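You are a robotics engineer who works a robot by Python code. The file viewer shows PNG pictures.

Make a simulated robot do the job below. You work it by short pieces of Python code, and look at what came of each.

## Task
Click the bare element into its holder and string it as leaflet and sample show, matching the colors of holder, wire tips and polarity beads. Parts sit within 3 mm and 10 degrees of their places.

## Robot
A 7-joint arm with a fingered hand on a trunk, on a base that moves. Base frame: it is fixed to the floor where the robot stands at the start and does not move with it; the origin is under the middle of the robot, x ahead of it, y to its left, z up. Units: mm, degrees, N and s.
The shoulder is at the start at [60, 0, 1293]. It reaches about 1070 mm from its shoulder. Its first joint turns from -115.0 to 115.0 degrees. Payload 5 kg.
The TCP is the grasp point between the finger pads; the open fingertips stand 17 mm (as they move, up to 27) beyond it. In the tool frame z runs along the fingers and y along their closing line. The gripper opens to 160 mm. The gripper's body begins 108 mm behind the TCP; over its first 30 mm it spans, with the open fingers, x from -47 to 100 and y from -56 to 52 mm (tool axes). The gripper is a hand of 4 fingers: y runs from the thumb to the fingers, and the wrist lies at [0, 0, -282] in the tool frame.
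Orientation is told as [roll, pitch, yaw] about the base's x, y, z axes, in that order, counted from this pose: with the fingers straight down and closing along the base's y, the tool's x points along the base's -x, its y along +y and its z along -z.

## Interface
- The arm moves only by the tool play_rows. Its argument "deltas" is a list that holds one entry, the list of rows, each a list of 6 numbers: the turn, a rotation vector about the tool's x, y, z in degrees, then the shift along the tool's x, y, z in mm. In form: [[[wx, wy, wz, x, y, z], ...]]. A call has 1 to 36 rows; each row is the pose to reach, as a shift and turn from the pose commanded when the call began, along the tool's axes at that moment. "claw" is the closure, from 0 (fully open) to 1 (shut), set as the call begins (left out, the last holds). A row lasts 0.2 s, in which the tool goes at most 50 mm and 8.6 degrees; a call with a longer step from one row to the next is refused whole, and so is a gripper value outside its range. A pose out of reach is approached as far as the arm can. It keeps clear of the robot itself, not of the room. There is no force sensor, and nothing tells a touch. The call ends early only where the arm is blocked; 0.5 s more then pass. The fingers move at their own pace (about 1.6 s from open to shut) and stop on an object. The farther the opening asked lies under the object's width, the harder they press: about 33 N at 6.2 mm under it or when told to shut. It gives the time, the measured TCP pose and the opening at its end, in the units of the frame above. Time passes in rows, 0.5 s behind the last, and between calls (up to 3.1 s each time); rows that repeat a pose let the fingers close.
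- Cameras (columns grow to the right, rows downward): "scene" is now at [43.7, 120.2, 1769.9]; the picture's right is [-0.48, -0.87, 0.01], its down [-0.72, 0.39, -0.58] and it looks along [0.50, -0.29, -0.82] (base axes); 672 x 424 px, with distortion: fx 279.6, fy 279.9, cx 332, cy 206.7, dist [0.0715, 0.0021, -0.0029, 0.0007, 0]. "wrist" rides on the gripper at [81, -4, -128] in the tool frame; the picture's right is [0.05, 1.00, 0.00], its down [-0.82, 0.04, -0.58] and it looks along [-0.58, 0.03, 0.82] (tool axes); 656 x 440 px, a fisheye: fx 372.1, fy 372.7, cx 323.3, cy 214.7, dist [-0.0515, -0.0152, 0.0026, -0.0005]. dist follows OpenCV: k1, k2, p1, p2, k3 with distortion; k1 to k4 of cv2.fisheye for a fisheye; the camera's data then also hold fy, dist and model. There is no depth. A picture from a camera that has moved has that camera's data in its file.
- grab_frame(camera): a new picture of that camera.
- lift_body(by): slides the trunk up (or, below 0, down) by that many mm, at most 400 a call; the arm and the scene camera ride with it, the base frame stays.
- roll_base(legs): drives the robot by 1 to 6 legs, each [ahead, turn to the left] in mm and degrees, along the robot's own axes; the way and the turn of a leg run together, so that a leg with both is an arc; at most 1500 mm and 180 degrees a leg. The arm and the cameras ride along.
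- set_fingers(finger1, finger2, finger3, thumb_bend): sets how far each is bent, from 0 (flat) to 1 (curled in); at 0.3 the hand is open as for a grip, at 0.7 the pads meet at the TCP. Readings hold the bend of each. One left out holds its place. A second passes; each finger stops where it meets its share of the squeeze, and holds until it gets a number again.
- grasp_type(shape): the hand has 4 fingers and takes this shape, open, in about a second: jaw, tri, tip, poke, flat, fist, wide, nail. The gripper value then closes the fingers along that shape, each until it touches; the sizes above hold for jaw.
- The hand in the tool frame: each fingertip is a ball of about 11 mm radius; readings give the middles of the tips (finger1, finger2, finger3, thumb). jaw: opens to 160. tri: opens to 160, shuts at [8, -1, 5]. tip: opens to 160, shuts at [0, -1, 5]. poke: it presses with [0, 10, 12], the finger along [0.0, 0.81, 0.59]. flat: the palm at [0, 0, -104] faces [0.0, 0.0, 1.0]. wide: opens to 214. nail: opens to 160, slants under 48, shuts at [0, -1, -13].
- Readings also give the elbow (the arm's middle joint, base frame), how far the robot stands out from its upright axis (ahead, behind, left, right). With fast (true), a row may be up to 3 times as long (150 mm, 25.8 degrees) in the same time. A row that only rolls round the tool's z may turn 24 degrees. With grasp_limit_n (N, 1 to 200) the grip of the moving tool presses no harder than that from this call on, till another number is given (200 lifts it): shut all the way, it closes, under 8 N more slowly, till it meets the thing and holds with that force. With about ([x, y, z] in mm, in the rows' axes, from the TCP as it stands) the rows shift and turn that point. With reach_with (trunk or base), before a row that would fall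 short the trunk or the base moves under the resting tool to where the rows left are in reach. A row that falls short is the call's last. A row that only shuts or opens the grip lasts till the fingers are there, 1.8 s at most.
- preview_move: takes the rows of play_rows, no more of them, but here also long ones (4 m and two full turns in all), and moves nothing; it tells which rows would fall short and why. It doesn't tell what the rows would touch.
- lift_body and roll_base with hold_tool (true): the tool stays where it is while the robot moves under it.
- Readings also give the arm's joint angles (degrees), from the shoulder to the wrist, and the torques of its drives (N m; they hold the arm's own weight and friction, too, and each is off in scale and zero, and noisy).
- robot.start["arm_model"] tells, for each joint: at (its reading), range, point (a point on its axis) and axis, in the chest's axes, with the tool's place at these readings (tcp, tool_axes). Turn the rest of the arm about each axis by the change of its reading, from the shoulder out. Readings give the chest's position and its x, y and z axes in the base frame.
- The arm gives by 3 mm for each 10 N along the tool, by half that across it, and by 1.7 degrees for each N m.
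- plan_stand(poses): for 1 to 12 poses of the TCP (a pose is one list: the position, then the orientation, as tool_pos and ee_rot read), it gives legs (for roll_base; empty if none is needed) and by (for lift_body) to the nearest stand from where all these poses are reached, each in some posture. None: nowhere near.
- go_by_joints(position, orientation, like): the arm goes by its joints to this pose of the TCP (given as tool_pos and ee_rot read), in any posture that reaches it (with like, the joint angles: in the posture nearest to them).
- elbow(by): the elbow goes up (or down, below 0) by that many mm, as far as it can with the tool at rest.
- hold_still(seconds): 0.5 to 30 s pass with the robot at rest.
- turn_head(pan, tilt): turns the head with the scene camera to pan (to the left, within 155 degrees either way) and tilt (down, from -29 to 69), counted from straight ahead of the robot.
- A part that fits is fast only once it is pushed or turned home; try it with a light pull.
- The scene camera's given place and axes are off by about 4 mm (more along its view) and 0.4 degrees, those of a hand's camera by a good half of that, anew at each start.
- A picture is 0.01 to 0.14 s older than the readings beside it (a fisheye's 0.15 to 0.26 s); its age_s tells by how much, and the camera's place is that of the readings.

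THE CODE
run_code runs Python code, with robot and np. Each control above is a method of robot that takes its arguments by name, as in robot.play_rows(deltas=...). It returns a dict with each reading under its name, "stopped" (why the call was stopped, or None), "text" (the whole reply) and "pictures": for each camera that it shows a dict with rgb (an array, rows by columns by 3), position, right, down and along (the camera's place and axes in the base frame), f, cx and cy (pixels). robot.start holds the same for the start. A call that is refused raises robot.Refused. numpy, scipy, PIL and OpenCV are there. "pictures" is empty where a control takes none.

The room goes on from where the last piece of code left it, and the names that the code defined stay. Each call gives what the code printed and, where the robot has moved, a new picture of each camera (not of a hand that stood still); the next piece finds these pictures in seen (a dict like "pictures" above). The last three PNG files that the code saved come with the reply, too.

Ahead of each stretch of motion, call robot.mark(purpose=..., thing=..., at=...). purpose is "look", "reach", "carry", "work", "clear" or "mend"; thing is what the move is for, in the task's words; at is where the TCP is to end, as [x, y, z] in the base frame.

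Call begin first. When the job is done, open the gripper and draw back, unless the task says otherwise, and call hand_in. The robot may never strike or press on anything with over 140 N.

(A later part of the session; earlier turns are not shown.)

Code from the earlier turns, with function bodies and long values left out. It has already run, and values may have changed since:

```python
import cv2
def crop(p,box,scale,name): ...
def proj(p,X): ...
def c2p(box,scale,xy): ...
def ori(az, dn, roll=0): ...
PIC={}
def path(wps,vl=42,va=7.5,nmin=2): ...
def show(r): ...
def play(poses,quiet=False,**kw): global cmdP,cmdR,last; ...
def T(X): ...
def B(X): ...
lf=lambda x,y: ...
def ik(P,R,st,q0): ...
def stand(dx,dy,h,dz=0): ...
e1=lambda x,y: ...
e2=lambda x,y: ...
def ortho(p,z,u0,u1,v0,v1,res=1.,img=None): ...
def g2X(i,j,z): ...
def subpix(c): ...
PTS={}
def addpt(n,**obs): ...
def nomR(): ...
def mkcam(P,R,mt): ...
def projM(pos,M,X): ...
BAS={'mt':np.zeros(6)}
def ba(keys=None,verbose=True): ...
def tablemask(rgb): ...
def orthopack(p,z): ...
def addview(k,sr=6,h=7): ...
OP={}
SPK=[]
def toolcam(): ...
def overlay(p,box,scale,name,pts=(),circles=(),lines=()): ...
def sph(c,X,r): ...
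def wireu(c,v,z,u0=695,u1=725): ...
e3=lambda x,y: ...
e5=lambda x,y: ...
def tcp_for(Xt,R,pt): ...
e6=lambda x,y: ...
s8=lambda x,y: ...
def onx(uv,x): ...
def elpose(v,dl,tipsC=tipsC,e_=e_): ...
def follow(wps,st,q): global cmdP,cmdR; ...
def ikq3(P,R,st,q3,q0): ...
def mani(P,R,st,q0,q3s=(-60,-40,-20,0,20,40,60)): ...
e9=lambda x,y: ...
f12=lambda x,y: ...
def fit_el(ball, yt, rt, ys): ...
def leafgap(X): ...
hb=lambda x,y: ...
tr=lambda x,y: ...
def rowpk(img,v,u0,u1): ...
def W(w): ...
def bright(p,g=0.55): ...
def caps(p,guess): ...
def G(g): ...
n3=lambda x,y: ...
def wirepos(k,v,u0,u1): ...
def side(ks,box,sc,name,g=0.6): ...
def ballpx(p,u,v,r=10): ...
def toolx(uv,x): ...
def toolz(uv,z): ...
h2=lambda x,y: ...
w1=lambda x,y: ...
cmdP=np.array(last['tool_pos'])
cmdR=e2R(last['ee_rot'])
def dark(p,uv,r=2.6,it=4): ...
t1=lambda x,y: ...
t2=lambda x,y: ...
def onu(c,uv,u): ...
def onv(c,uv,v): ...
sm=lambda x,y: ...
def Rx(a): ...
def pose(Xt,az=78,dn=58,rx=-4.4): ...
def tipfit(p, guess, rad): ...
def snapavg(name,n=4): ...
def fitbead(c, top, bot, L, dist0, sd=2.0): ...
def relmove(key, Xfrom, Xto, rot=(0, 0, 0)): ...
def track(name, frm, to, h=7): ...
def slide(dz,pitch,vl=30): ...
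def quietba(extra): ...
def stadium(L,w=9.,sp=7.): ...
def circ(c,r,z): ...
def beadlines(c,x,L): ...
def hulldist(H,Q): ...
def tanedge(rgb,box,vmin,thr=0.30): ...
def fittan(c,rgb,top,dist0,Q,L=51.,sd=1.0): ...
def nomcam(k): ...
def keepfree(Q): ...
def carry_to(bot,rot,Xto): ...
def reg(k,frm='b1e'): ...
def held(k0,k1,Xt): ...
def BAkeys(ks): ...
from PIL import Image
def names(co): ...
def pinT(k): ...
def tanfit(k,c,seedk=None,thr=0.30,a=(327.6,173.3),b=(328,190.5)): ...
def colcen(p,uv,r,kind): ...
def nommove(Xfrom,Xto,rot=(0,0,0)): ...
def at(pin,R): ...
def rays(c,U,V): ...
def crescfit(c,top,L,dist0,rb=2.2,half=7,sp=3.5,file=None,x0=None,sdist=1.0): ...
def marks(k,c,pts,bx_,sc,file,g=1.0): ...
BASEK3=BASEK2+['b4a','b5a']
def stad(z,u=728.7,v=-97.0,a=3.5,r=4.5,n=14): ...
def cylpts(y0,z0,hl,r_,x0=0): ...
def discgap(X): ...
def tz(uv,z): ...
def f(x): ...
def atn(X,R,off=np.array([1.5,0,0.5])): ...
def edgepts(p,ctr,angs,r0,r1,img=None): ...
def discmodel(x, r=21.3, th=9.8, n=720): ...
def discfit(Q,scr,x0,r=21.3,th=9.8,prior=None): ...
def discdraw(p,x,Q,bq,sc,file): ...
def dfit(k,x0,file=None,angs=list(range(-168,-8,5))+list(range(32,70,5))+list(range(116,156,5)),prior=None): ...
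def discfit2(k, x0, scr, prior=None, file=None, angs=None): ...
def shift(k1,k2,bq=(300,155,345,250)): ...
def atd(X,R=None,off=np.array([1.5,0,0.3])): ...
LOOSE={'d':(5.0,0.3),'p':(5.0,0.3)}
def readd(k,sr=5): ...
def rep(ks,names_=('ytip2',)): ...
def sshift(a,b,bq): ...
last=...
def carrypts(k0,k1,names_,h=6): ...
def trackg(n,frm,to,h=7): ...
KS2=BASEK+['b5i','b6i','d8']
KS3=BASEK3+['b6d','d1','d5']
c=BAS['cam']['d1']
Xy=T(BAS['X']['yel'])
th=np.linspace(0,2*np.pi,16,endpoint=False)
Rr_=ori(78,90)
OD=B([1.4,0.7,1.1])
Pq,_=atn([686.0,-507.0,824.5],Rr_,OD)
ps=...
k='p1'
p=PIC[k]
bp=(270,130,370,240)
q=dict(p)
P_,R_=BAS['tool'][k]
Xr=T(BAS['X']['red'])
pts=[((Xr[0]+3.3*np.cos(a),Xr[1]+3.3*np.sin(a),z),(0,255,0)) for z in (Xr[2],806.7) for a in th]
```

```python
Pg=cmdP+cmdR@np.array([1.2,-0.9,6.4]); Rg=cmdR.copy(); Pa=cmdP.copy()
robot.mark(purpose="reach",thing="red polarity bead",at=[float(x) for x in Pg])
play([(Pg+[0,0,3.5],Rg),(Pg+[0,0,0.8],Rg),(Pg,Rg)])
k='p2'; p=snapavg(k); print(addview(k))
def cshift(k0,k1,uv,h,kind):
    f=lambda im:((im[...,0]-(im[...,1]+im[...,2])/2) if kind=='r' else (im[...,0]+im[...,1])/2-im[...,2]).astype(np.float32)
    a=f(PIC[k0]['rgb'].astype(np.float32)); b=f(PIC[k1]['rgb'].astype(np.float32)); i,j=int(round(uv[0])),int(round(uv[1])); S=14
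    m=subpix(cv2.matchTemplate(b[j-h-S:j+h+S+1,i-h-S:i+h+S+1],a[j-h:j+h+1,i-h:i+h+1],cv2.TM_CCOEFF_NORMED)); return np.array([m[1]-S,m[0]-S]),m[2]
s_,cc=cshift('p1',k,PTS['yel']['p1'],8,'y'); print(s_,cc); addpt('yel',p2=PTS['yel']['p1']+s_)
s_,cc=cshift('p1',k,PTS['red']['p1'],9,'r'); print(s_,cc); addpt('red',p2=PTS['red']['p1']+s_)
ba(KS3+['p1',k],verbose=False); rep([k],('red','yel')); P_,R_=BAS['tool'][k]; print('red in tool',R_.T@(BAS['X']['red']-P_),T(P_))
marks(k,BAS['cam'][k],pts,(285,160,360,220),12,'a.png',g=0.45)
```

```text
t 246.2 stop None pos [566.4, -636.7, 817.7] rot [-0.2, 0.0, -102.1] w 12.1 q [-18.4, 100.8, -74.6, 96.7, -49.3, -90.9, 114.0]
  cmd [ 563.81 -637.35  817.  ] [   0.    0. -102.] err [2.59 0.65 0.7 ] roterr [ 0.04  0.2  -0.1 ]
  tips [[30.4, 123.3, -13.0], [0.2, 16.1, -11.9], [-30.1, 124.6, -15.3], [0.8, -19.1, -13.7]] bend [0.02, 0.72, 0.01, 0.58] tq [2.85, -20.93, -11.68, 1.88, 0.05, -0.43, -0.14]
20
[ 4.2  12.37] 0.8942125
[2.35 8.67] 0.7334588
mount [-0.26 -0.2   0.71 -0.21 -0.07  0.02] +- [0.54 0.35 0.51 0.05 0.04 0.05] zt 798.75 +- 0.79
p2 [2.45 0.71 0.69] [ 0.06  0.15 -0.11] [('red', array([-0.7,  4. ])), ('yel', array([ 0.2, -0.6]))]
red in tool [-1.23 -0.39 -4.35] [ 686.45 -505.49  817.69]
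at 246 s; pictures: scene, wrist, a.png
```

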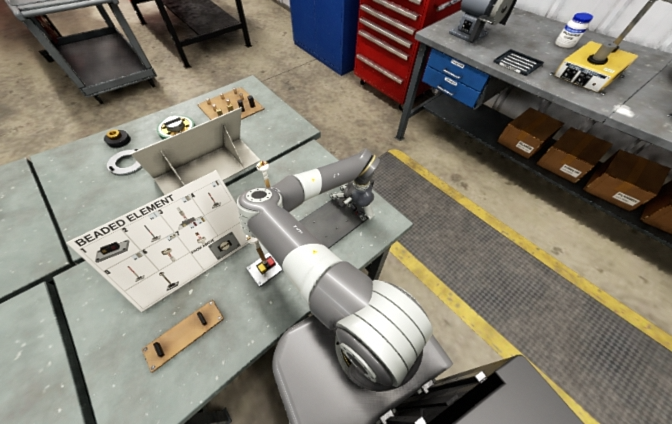

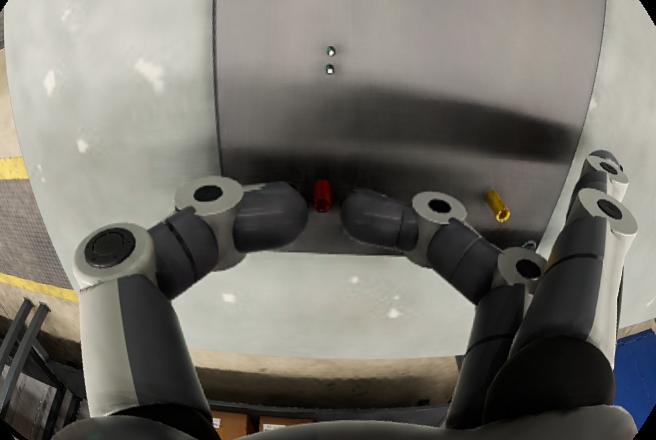

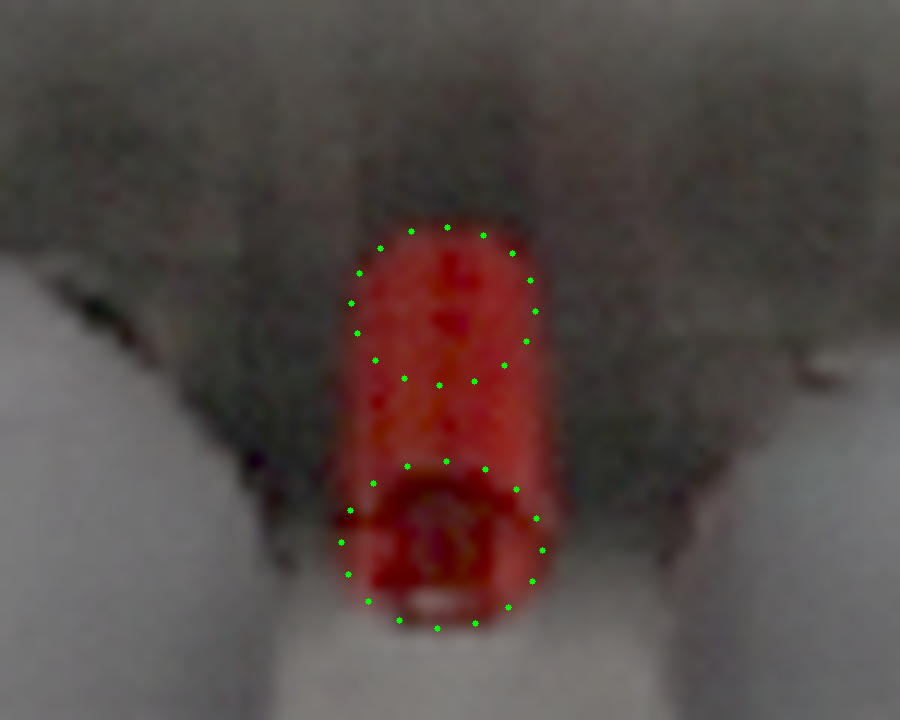

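```python
PTS['red']['p2']=c2p((285,160),12,(442,545))
Pg=cmdP+cmdR@np.array([-1.1,0,0.5])
play([(Pg,Rg)])
k='p3'; p=snapavg(k); print(addview(k))
s_,cc=cshift('p2',k,PTS['yel']['p2'],8,'y'); print(s_,cc); addpt('yel',p3=PTS['yel']['p2']+s_)
s_,cc=cshift('p2',k,PTS['red']['p2']-[0,10],20,'r'); print(s_,cc); addpt('red',p3=PTS['red']['p2']+s_)
ba(KS3+['p1','p2',k],verbose=False); rep([k],('red','yel'))
for kk in ('p2','p3'): P_,R_=BAS['tool'][kk]; print('red in tool',R_.T@(BAS['X']['red']-P_),T(P_))
marks(k,BAS['cam'][k],pts,(285,160,360,220),12,'a.png',g=0.45)
```

```text
t 246.6 stop None pos [566.1, -639.3, 818.3] rot [-0.1, 0.0, -102.1] w 12.1 q [-18.3, 100.9, -74.6, 96.7, -49.2, -90.8, 113.9]
  cmd [ 563.58 -638.43  816.5 ] [   0.    0. -102.] err [ 2.52 -0.87  1.8 ] roterr [ 0.02  0.1  -0.1 ]
  tips [[30.4, 123.3, -13.0], [0.2, 16.1, -11.9], [-30.1, 124.6, -15.3], [0.8, -19.1, -13.7]] bend [0.02, 0.72, 0.01, 0.58] tq [3.26, -21.37, -11.71, 1.32, 0.04, -0.45, -0.11]
24
[0.5 0.2] 0.9083685
Traceback (most recent call last):
  File "code162", line 6, in <module>
    s_,cc=cshift('p2',k,PTS['red']['p2']-[0,10],20,'r'); print(s_,cc); addpt('red',p3=PTS['red']['p2']+s_)
                        ~~~~~~~~~~~~~~~~^~~~~~~
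TypeError: unsupported operand type(s) for -: 'tuple' and 'list'
at 247 s; pictures: scene, wrist
```

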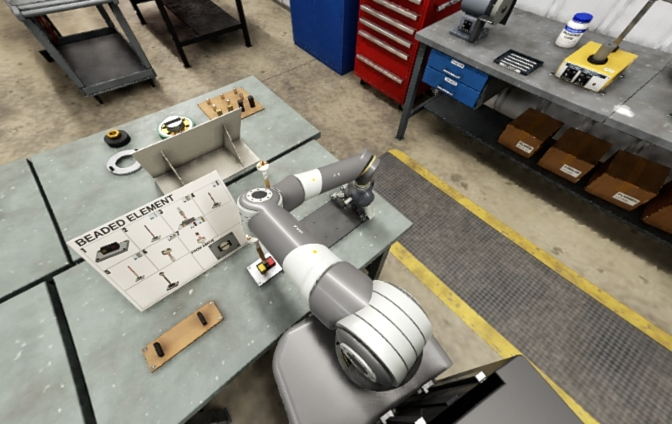

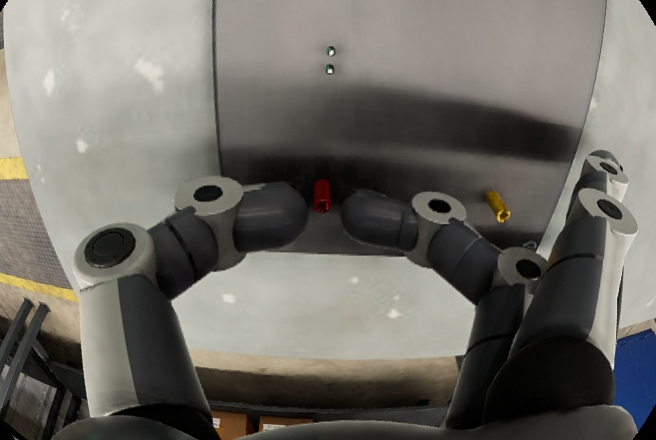

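```python
PTS['red']['p2']=np.array(PTS['red']['p2'])
def unview(k):
    SPK[:]=[sp for sp in SPK if sp['ref']!=k]
    for sp in SPK: sp['obs'].pop(k,None)
    for o_ in PTS.values(): o_.pop(k,None)
    OP.pop(k,None)
unview('p3')
last=robot.hold_still(seconds=0.5); show(last)
k='p3'; p=snapavg(k); print(addview(k))
s_,cc=cshift('p2',k,PTS['yel']['p2'],8,'y'); print(s_,cc); addpt('yel',p3=PTS['yel']['p2']+s_)
s_,cc=cshift('p2',k,PTS['red']['p2']-[0,10],20,'r'); print(s_,cc); addpt('red',p3=PTS['red']['p2']+s_)
ba(KS3+['p1','p2',k],verbose=False); rep([k],('red','yel'))
for kk in ('p2','p3'): P_,R_=BAS['tool'][kk]; print('red in tool',R_.T@(BAS['X']['red']-P_),T(P_))
marks(k,BAS['cam'][k],pts,(285,160,360,220),12,'a.png',g=0.45)
```

```text
t 247.1 stop None pos [566.3, -639.2, 818.3] rot [-0.1, 0.0, -102.1] w 12.1 q [-18.3, 100.9, -74.6, 96.6, -49.2, -90.8, 113.9]
  cmd [ 563.58 -638.43  816.5 ] [   0.    0. -102.] err [ 2.72 -0.77  1.8 ] roterr [ 0.02  0.1  -0.1 ]
  tips [[30.4, 123.3, -13.0], [0.2, 16.1, -11.9], [-30.1, 124.6, -15.3], [0.8, -19.1, -13.7]] bend [0.02, 0.72, 0.01, 0.58] tq [2.62, -21.11, -12.23, 2.18, -0.06, -0.62, -0.11]
32
[ 2.87 -0.64] 0.9014305
[1.59 0.77] 0.9167846
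mount [-0.22 -0.21  0.71 -0.21 -0.07  0.02] +- [0.53 0.34 0.5  0.05 0.04 0.05] zt 798.81 +- 0.77
p3 [1.75 1.01 0.18] [-0.09  0.18 -0.07] [('red', array([ 0.2, -0.7])), ('yel', array([0. , 0.1]))]
red in tool [-1.43 -0.42 -4.37] [ 686.41 -505.43  817.75]
red in tool [-0.57  0.24 -5.45] [ 685.75 -506.29  816.68]
at 247 s; pictures: scene, wrist, a.png
```

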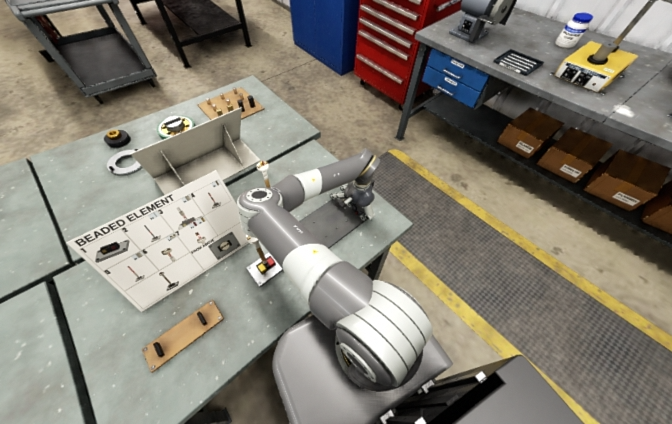

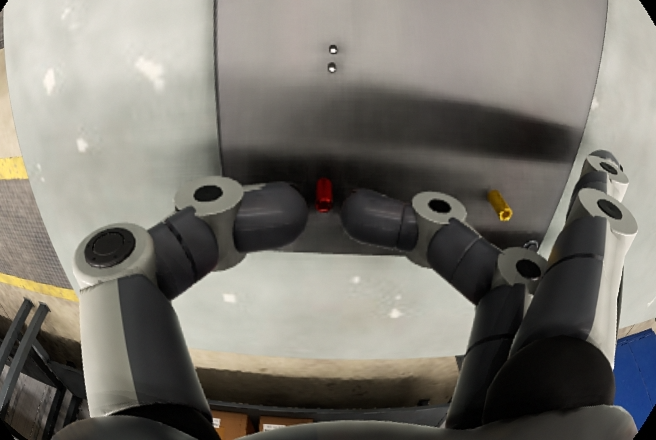

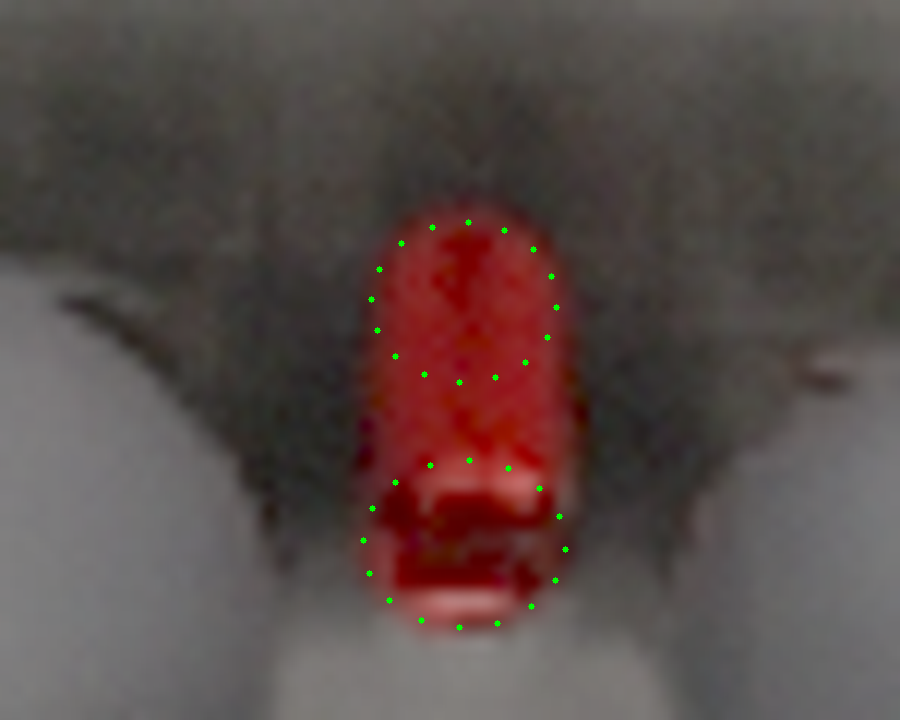

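```python
play([(Pg,Rg)],claw=1.0,grasp_limit_n=2.5)
p=snapavg('p4'); q=dict(p); q['rgb']=(255*(p['rgb']/255.)**0.45).astype(np.uint8); crop(q,(285,160,360,220),12,'a.png')
robot.mark(purpose="carry",thing="red polarity bead",at=[float(x) for x in B([729,-100.4,1073])])
play([(Pg+[0,0,d],Rg) for d in (1.5,3.5,3.5,3.5)])
p=snapavg('p5'); q=dict(p); q['rgb']=(255*(p['rgb']/255.)**0.45).astype(np.uint8); crop(q,(285,160,360,220),12,'b.png')
```

```text
t 248.2 stop None pos [565.4, -638.4, 817.2] rot [-0.1, 0.0, -102.1] w 0.9 q [-18.3, 100.8, -74.6, 96.7, -49.3, -90.9, 113.9]
  cmd [ 563.58 -638.43  816.5 ] [   0.    0. -102.] err [1.82 0.03 0.7 ] roterr [ 0.02  0.1  -0.1 ]
  tips [[29.8, 119.1, -9.8], [-0.3, 9.2, -11.3], [-29.7, 121.5, -11.1], [0.3, -12.4, -14.1]] bend [0.05, 0.75, 0.05, 0.85] tq [2.62, -20.7, -11.21, 1.73, -0.22, -0.44, 0.0]
t 249.2 stop None pos [564.6, -639.2, 820.0] rot [-0.1, 0.0, -102.1] w 0.0 q [-18.3, 100.6, -74.7, 96.9, -49.4, -91.0, 113.9]
  cmd [ 563.58 -638.43  820.  ] [   0.    0. -102.] err [ 1.02 -0.77  0.  ] roterr [ 0.02  0.1  -0.1 ]
  tips [[30.2, 118.0, -9.5], [-0.3, 9.2, -11.3], [-30.0, 118.0, -8.8], [0.3, -12.4, -14.1]] bend [0.06, 0.74, 0.07, 0.85] tq [2.68, -21.37, -12.31, 2.21, -0.14, -0.58, 0.12]
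at 249 s; pictures: scene, wrist, a.png, b.png
```

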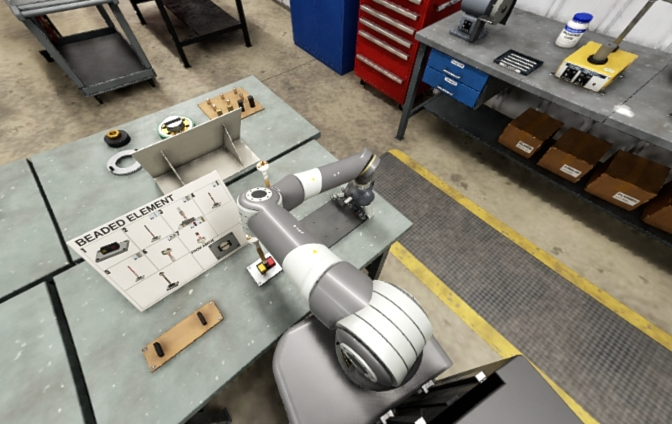

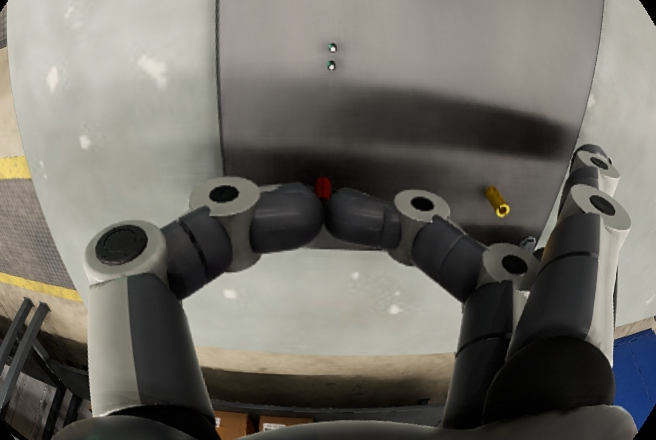

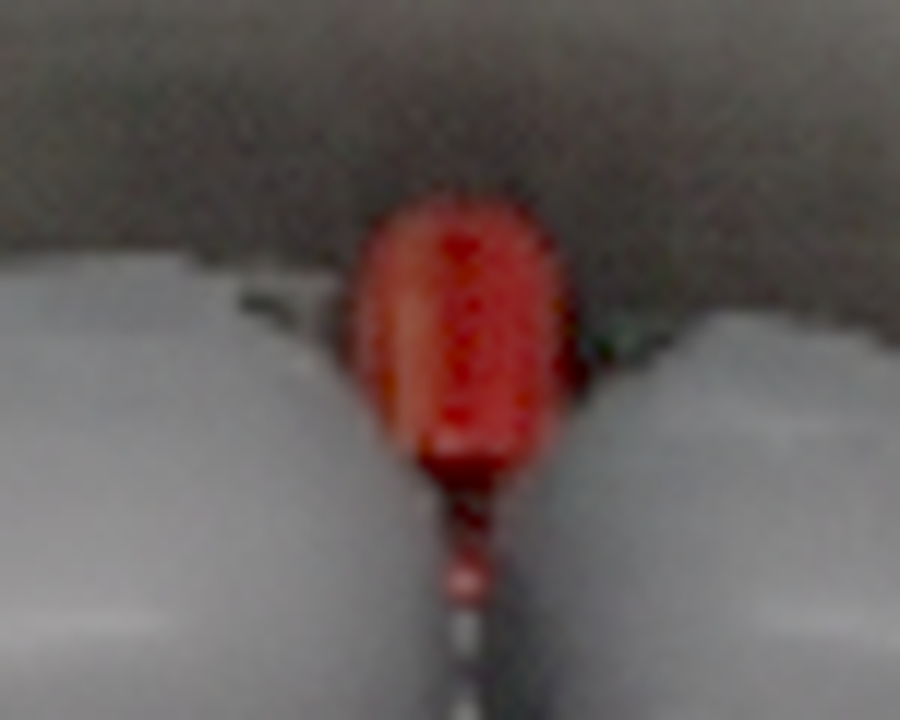

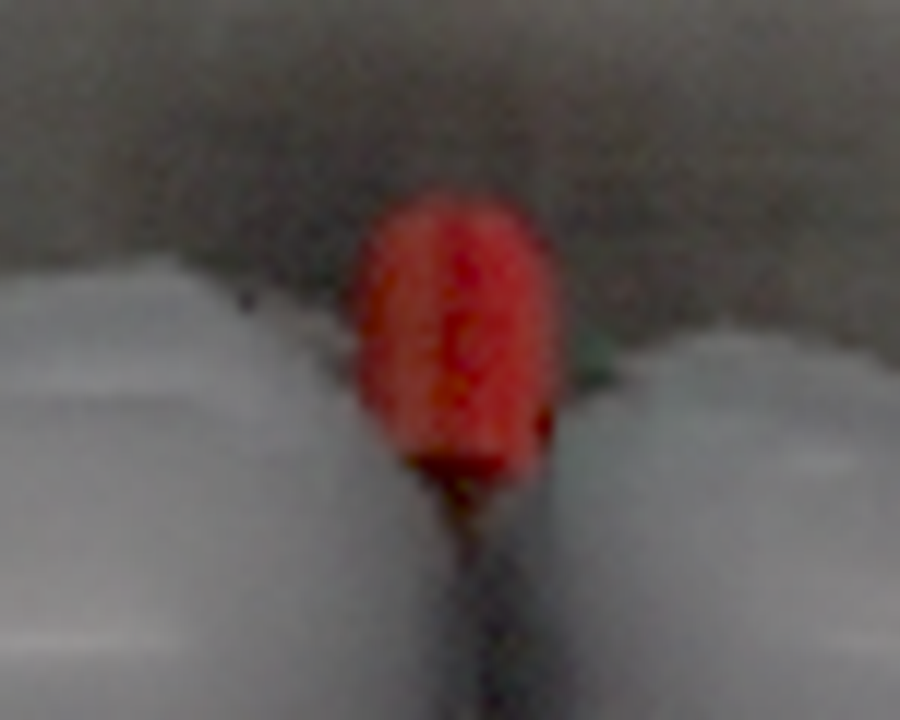

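```python
last=robot.hold_still(seconds=1.2); show(last)
p=snapavg('p6'); q=dict(p); q['rgb']=(255*(p['rgb']/255.)**0.45).astype(np.uint8); crop(q,(285,160,360,220),12,'b.png')
print(cshift('p4','p5',(323,186),12,'r'),cshift('p5','p6',(323,186),12,'r'),cshift('p3','p4',(324,182),8,'r'))
```

```text
t 250.4 stop None pos [564.6, -639.2, 820.0] rot [-0.1, 0.0, -102.1] w 0.0 q [-18.3, 100.6, -74.7, 96.8, -49.4, -91.0, 113.9]
  cmd [ 563.58 -638.43  820.  ] [   0.    0. -102.] err [ 1.02 -0.77  0.  ] roterr [ 0.02  0.1  -0.1 ]
  tips [[30.2, 118.0, -9.5], [-0.3, 9.2, -11.3], [-30.0, 118.0, -8.8], [0.3, -12.4, -14.1]] bend [0.06, 0.74, 0.07, 0.85] tq [2.69, -22.57, -12.13, 1.51, -0.11, -0.53, 0.03]
(array([ 0.06, -0.62]), np.float32(0.9698863)) (array([-0.15,  0.26]), np.float32(0.9817228)) (array([-0.79, -0.87]), np.float32(0.9890491))
at 250 s; pictures: scene, wrist, b.png
```

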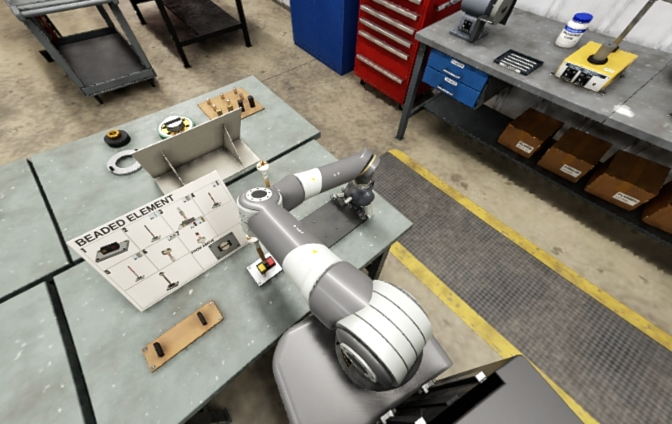

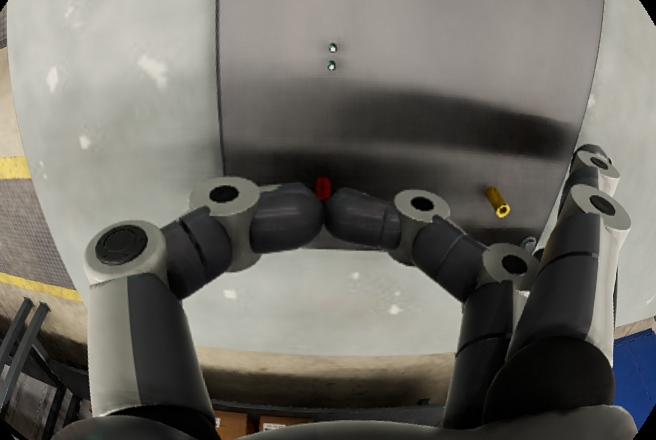

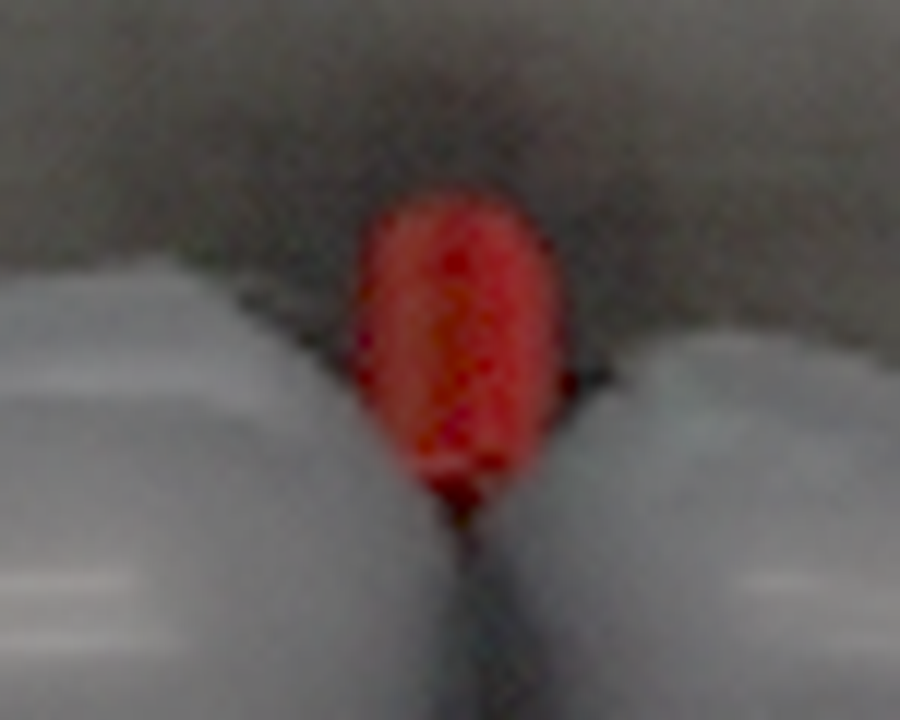

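```python
rb_=np.array([-0.2,-0.15,10.6]); OT=B([1.2,1.6,1.0]); Rt=ori(77.5,90)
def atb(X,R=None): R=Rt if R is None else R; return (B(np.array(X,float))-R@rb_-OT,R)
Pc,_=atb([728.8,-100.6,1071.5]); Pa=cmdP.copy()
robot.mark(purpose="carry",thing="red polarity bead",at=[float(x) for x in Pc])
pre=[(Pa+[0,0,d],Rg) for d in (4,11,22)]
sv=cmdP; cmdP=pre[-1][0]
ps=path([atb([700,-400,960]),atb([724,-180,1074]),atb([728.8,-100.6,1071.5])],vl=38); cmdP=sv
ps=pre+ps[1:]
print(np.array([T(P_+R_@rb_) for P_,R_ in ps]).round(0))
play(ps,quiet=True)
for i in range(3):
    last=robot.hold_still(seconds=1.0); print(last['time_s'],np.array(last['tool_pos'])-cmdP,last['chest position'])
k='p7'; p=snapavg(k); crop(p,(275,95,370,225),8,'a.png'); print(cshift('p6',k,(323,187),11,'r'))
```

```text
[[ 684. -507.  813.]
 [ 684. -507.  820.]
 [ 684. -507.  831.]
 [ 687. -487.  864.]
 [ 690. -466.  892.]
 [ 693. -443.  919.]
 [ 697. -419.  944.]
 [ 700. -392.  967.]
 [ 704. -364.  988.]
 [ 707. -336. 1009.]
 [ 710. -307. 1029.]
 [ 714. -277. 1046.]
 [ 717. -245. 1061.]
 [ 720. -211. 1070.]
 [ 723. -176. 1073.]
 [ 726. -141. 1073.]
 [ 727. -114. 1071.]
 [ 728. -102. 1070.]]
256.2 [ 0.56  3.08 -0.8 ] [198.5, -144.9, 1290.9]
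257.2 [ 0.56  2.88 -0.8 ] [198.6, -145.1, 1290.9]
258.2 [ 0.56  2.88 -0.8 ] [198.6, -145.2, 1290.9]
(array([-0.57, -0.61]), np.float32(0.9244944))
at 258 s; pictures: scene, wrist, a.png
```

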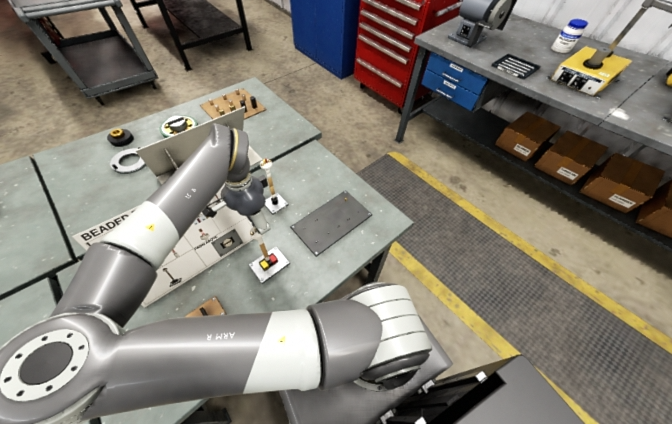

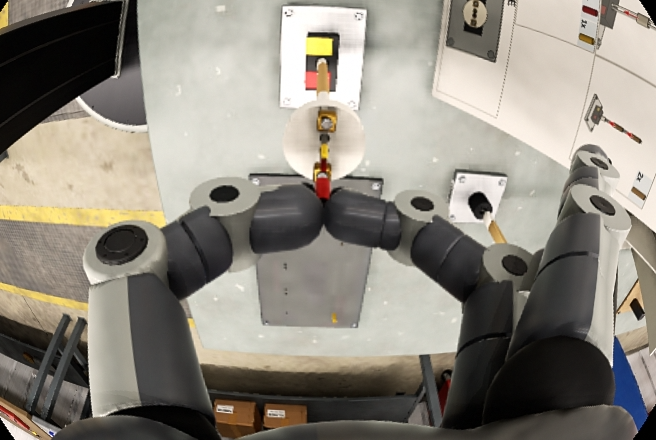

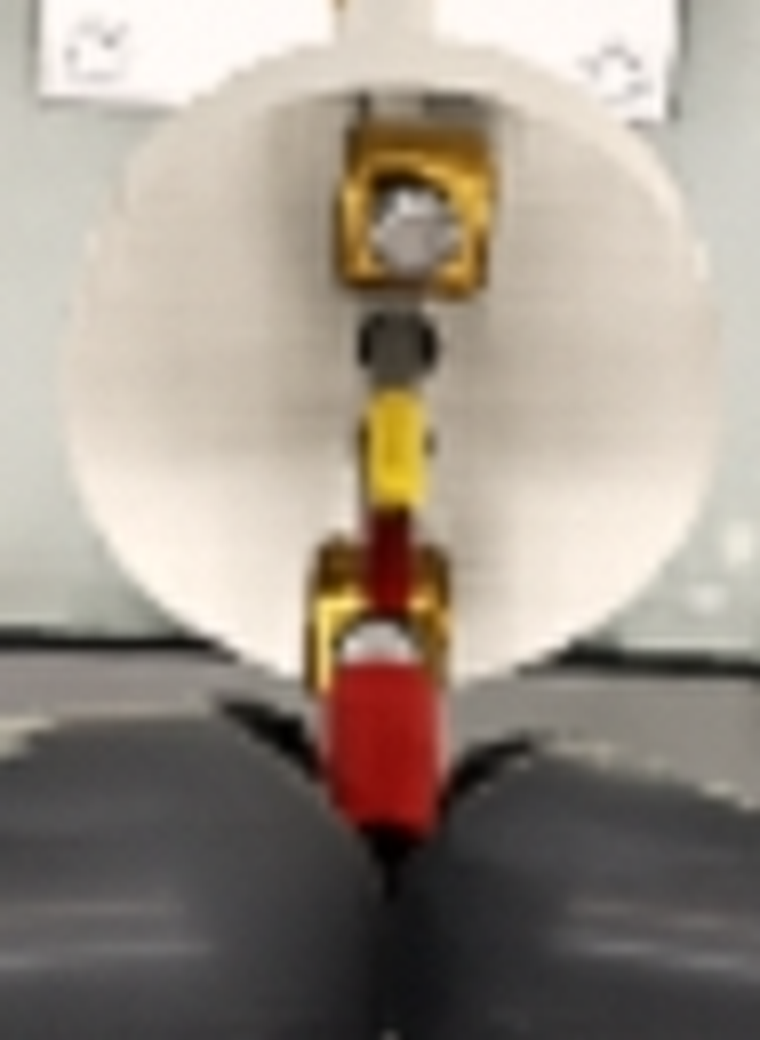

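```python
k='p7'; p=PIC[k]; LOOSE['p']=(3.0,0.25); print(addview(k)); ba(KS2+['d13'],verbose=False)
print([track(n,'d8',k) for n in ['hsNR','yelFL','yelFR','tsFL']]); bq=(275,95)
addpt('ytip2',p7=c2p(bq,8,(398,485)),d13=c2p((255,80),6,(394,503))); addpt('rtip2',p7=c2p(bq,8,(390,596)),d13=c2p((255,80),6,(389,585)))
ba(KS2+['d13',k],verbose=False); rep(['d13',k],('ytip2','rtip2')); P_,R_=BAS['tool'][k]
print('rtip',T(BAS['X']['rtip2']),'in tool',R_.T@(BAS['X']['rtip2']-P_),'ytip',T(BAS['X']['ytip2']))
def tubedraw(k,bot,axis,bq,sc,file,g=1.0,extra=(),L=15.5,r=3.3):
    q=dict(PIC[k]); q['rgb']=(255*(q['rgb']/255.)**g).astype(np.uint8); crop(q,bq,sc,file); im=np.array(Image.open(file).convert('RGB')).copy(); tcam=toolcam()
    ax=np.array(axis,float); ax/=np.linalg.norm(ax); e1=np.cross([0,1,0],ax); e1/=np.linalg.norm(e1); e2=np.cross(ax,e1)
    P=[np.array(bot)-ax*l+r*(np.cos(a)*e1+np.sin(a)*e2) for l in (0,L) for a in th]
    for X,col in [(X,(0,255,0)) for X in P]+[(X,(0,200,255)) for X in extra]:
        cv2.circle(im,tuple(int(v) for v in (proj(tcam,np.array(X,float))+.5-np.array(bq[:2]))*sc),3,col,-1)
    Image.fromarray(im).save(file)
tubedraw('p7',rb_,(0,0,1),(303,150,345,212),16,'a.png',g=0.8,extra=[R_.T@(BAS['X']['rtip2']-P_)])
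tubedraw('p6',rb_,(0,0,1),(303,150,345,212),16,'b.png',g=0.8)
tubedraw('p3',(-0.5,0.24,10.1),(0,0,1),(303,150,345,212),16,'c.png',g=0.8)
```

```text
81
mount [-0.38 -0.26  0.69 -0.21 -0.05  0.  ] +- [0.58 0.37 0.55 0.06 0.04 0.05] zt 799.19 +- 0.86
[0.84, 0.93, 0.96, 0.86]
mount [-0.4  -0.22  0.7  -0.2  -0.05  0.  ] +- [0.57 0.37 0.55 0.06 0.04 0.05] zt 799.17 +- 0.84
d13 [2.13 2.72 0.14] [-0.38 -0.28  0.15] [('ytip2', array([ 0.1, -0.2])), ('rtip2', array([0.1, 0. ]))]
p7 [0.75 2.54 0.9 ] [ 0.02 -0.25 -0.05] [('ytip2', array([-0.2, -0.1])), ('rtip2', array([-0. , -0.2]))]
rtip [ 729.   -100.5  1057.04] in tool [-1.03  0.4  24.97] ytip [ 729.08  -93.43 1056.97]
at 258 s; pictures: a.png, b.png, c.png
```

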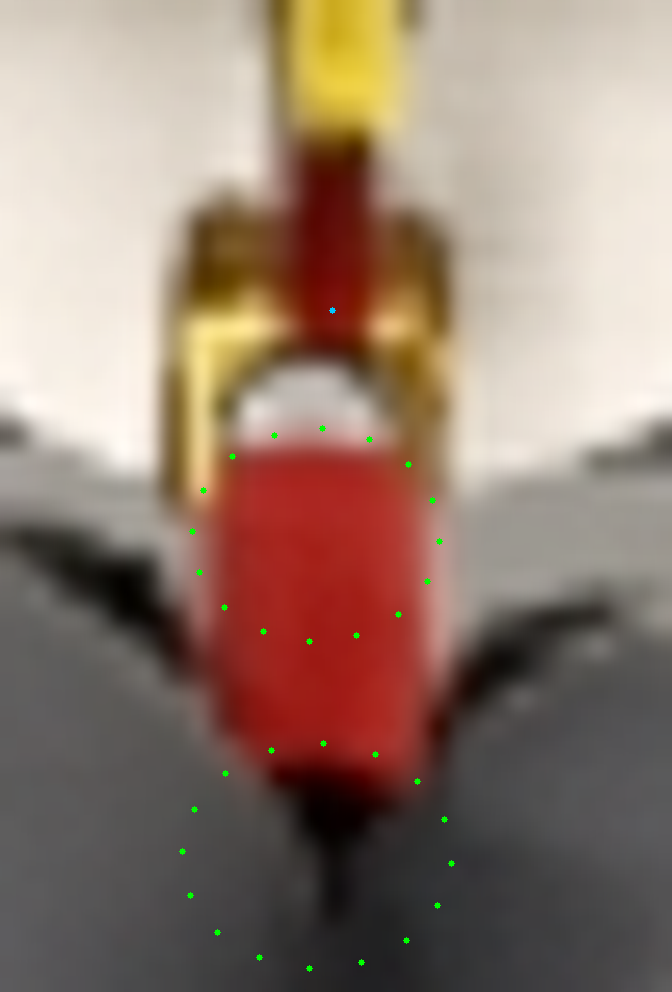

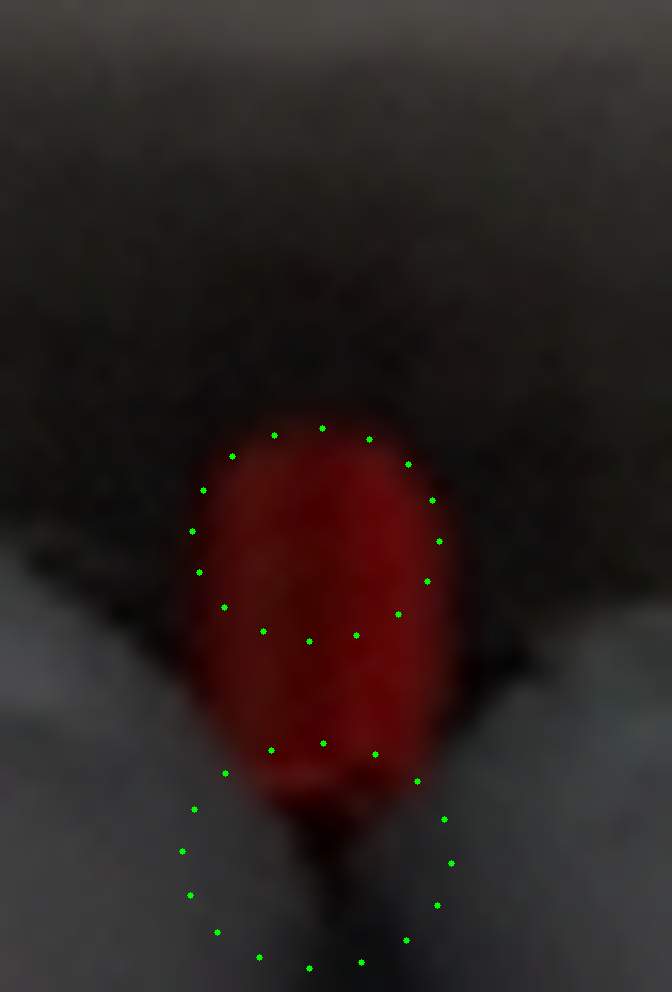

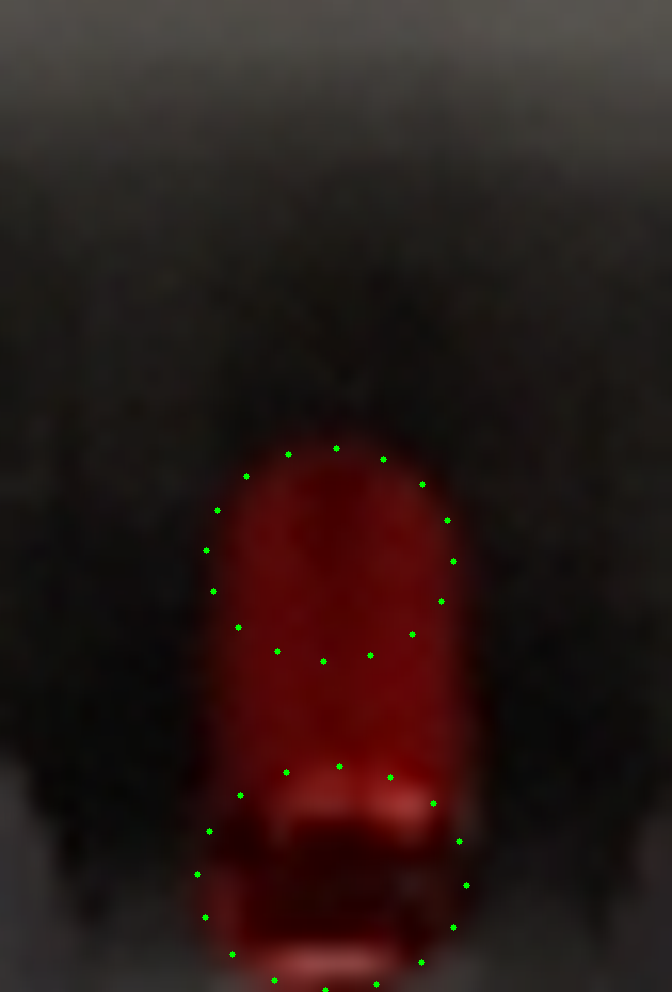

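```python
rb_=np.array([-0.2,-0.05,10.6]); Pa,Ra_=cmdP.copy(),cmdR.copy(); Pn=Pa+Ra_@np.array([-0.85,0.35,9.7])
robot.mark(purpose="carry",thing="red polarity bead",at=[float(x) for x in Pn])
play([(Pa+(Pn-Pa)*s_,Ra_) for s_ in (0.2,0.55,0.87,1)],quiet=True)
last=robot.hold_still(seconds=0.5); show(last); print(last['chest position'])
def tipcheck(k,k0,tip,other):
    print(addview(k),[track(n,'d8',k) for n in ['yelFL','yelFR','tsFL']])
    # disc features as near references
    for n in ('tA','bY'):
        c0=BAS['cam'][k0] if k0 in BAS['cam'] else None
        print(n,track(n,k0,k,h=5) if n in BAS['X'] else None)
k='p8'; p=snapavg(k)
addpt('tA',d13=c2p((255,80),6,(405,303)),p7=c2p((275,95),8,(415,232)))
print(addview(k),[track(n,'d8',k) for n in ['yelFL','yelFR','tsFL']])
ba(KS2+['d13','p7',k],verbose=False); rep([k]); P_,R_=BAS['tool'][k]
print('rtip in tool',R_.T@(BAS['X']['rtip2']-P_))
tubedraw(k,rb_,(0,0,1),(303,135,345,205),14,'a.png',g=0.8,extra=[R_.T@(BAS['X'][n]-P_) for n in ('rtip2','ytip2')])
```

```text
t 260.5 stop None pos [692.9, -251.9, 1071.3] rot [0.3, 0.1, -102.5] w 0.0 q [-75.3, 75.7, -92.3, 121.5, -70.4, -102.1, 154.8]
  cmd [ 690.8  -251.99 1071.4 ] [   0.     0.  -102.5] err [ 2.1   0.09 -0.1 ] roterr [ 0.03 -0.31 -0.  ]
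  tips [[30.2, 118.0, -9.5], [-0.3, 9.2, -11.3], [-30.0, 118.0, -8.8], [0.2, -12.1, -13.8]] bend [0.06, 0.74, 0.07, 0.85] tq [2.46, -16.36, -11.09, -2.89, -0.05, -0.47, -0.04]
[198.5, -145.2, 1290.9]
66 [0.94, 0.98, 0.88]
mount [-0.41 -0.22  0.7  -0.2  -0.05  0.  ] +- [0.56 0.36 0.55 0.05 0.04 0.05] zt 799.17 +- 0.83
p8 [2.33 1.18 1.04] [ 0.01 -0.23 -0.03] []
rtip in tool [ 1.12 -1.5  15.34]
at 261 s; pictures: scene, wrist, a.png
```

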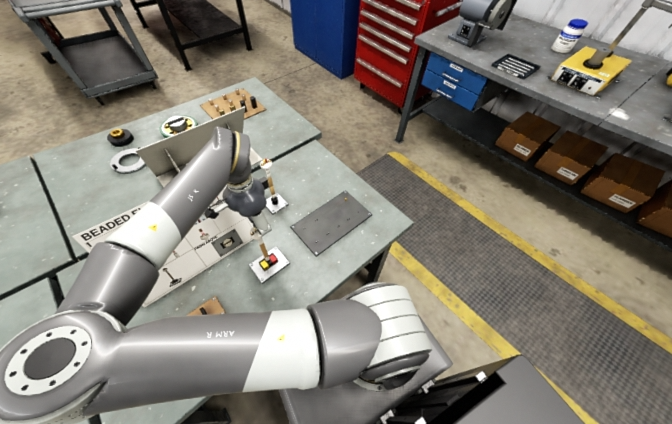

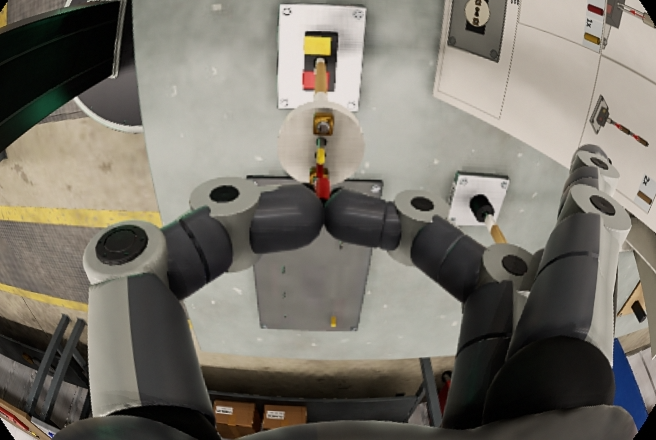

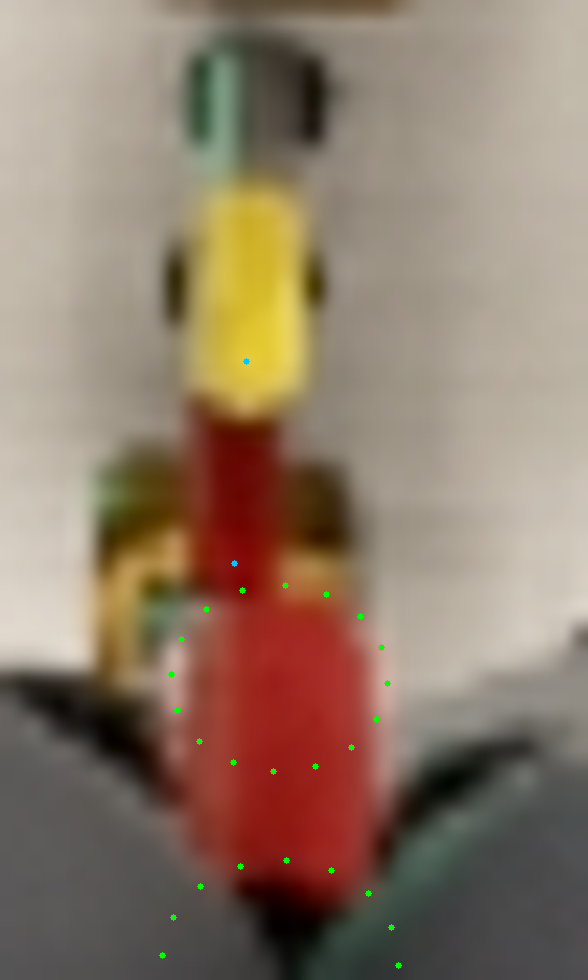

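```python
Pa=cmdP.copy(); Pn=Pa+Ra_@np.array([1.15,-1.3,0.9])
play([(Pa+(Pn-Pa)*0.6,Ra_),(Pn,Ra_)],quiet=True)
last=robot.hold_still(seconds=0.5); show(last)
def tipcheck(k,tipn='rtip2',b_=None,file='a.png'):
    b_=rb_ if b_ is None else b_
    p=snapavg(k); print(addview(k),[track(n,'d8',k) for n in ['yelFL','yelFR','tsFL']])
    ba(KS2+['d13','p7',k],verbose=False); P_,R_=BAS['tool'][k]; t_=R_.T@(BAS['X'][tipn]-P_); print('tip in tool',t_,'minus bead bottom',t_-b_)
    tubedraw(k,b_,(0,0,1),(303,135,345,205),14,file,g=0.8,extra=[R_.T@(BAS['X'][n]-P_) for n in ('rtip2','ytip2')]); return t_
t_=tipcheck('p9')
```

```text
t 261.6 stop None pos [691.7, -250.5, 1071.1] rot [0.3, 0.1, -102.5] w 0.0 q [-75.6, 75.8, -92.2, 121.8, -70.4, -102.0, 154.8]
  cmd [ 689.78 -250.58 1070.5 ] [   0.     0.  -102.5] err [1.92 0.08 0.6 ] roterr [ 0.03 -0.31 -0.  ]
  tips [[30.2, 118.0, -9.5], [-0.3, 9.2, -11.3], [-30.0, 118.0, -8.8], [0.2, -12.1, -13.8]] bend [0.06, 0.74, 0.07, 0.85] tq [2.27, -17.18, -12.14, -3.64, -0.16, -0.4, -0.11]
68 [0.94, 0.98, 0.88]
mount [-0.4  -0.17  0.68 -0.19 -0.06  0.01] +- [0.56 0.36 0.55 0.05 0.04 0.05] zt 799.17 +- 0.83
tip in tool [-0.   -0.04 14.73] minus bead bottom [0.2  0.01 4.13]
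at 262 s; pictures: scene, wrist, a.png
```

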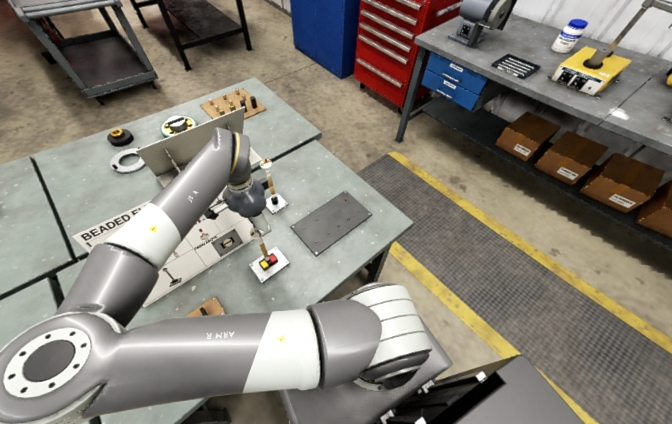

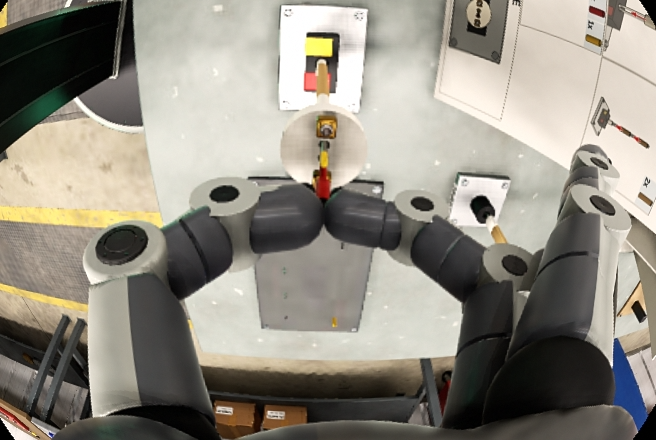

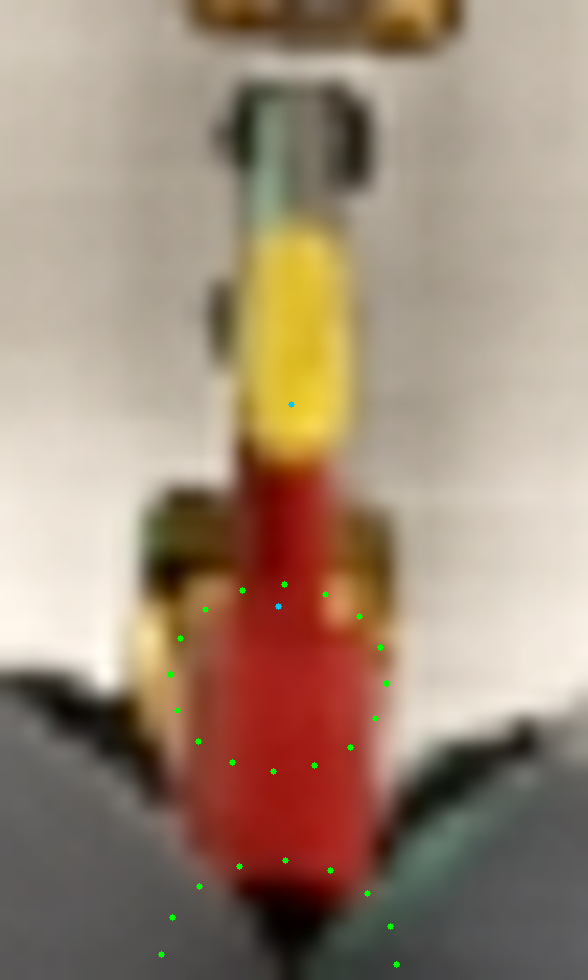

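```python
Pa=cmdP.copy(); dv=Ra_@np.array([0.1,0.1,0])
robot.mark(purpose="work",thing="red polarity bead",at=[float(x) for x in Pa+dv+[0,0,-14]])
play([(Pa+dv+[0,0,-d],Ra_) for d in (1.2,2.8,4.4,6,7.5,7.5)])
t_=tipcheck('p10')
```

```text
t 263.1 stop None pos [690.0, -250.6, 1063.2] rot [0.3, 0.0, -102.6] w 0.0 q [-75.4, 77.2, -91.6, 122.0, -68.8, -102.2, 154.5]
  cmd [ 689.9  -250.51 1063.  ] [   0.     0.  -102.5] err [ 0.1  -0.09  0.2 ] roterr [-0.07 -0.29 -0.1 ]
  tips [[30.2, 118.0, -9.5], [-0.3, 9.2, -11.3], [-30.0, 118.0, -8.8], [0.2, -12.1, -13.8]] bend [0.06, 0.74, 0.07, 0.85] tq [2.96, -17.08, -11.66, -3.56, -0.18, -0.33, -0.16]
71 [0.95, 0.96, 0.86]
mount [-0.42 -0.24  0.66 -0.2  -0.05  0.  ] +- [0.56 0.36 0.55 0.05 0.04 0.05] zt 799.16 +- 0.83
tip in tool [0.94 0.42 7.09] minus bead bottom [ 1.14  0.47 -3.51]
at 263 s; pictures: scene, wrist, a.png
```

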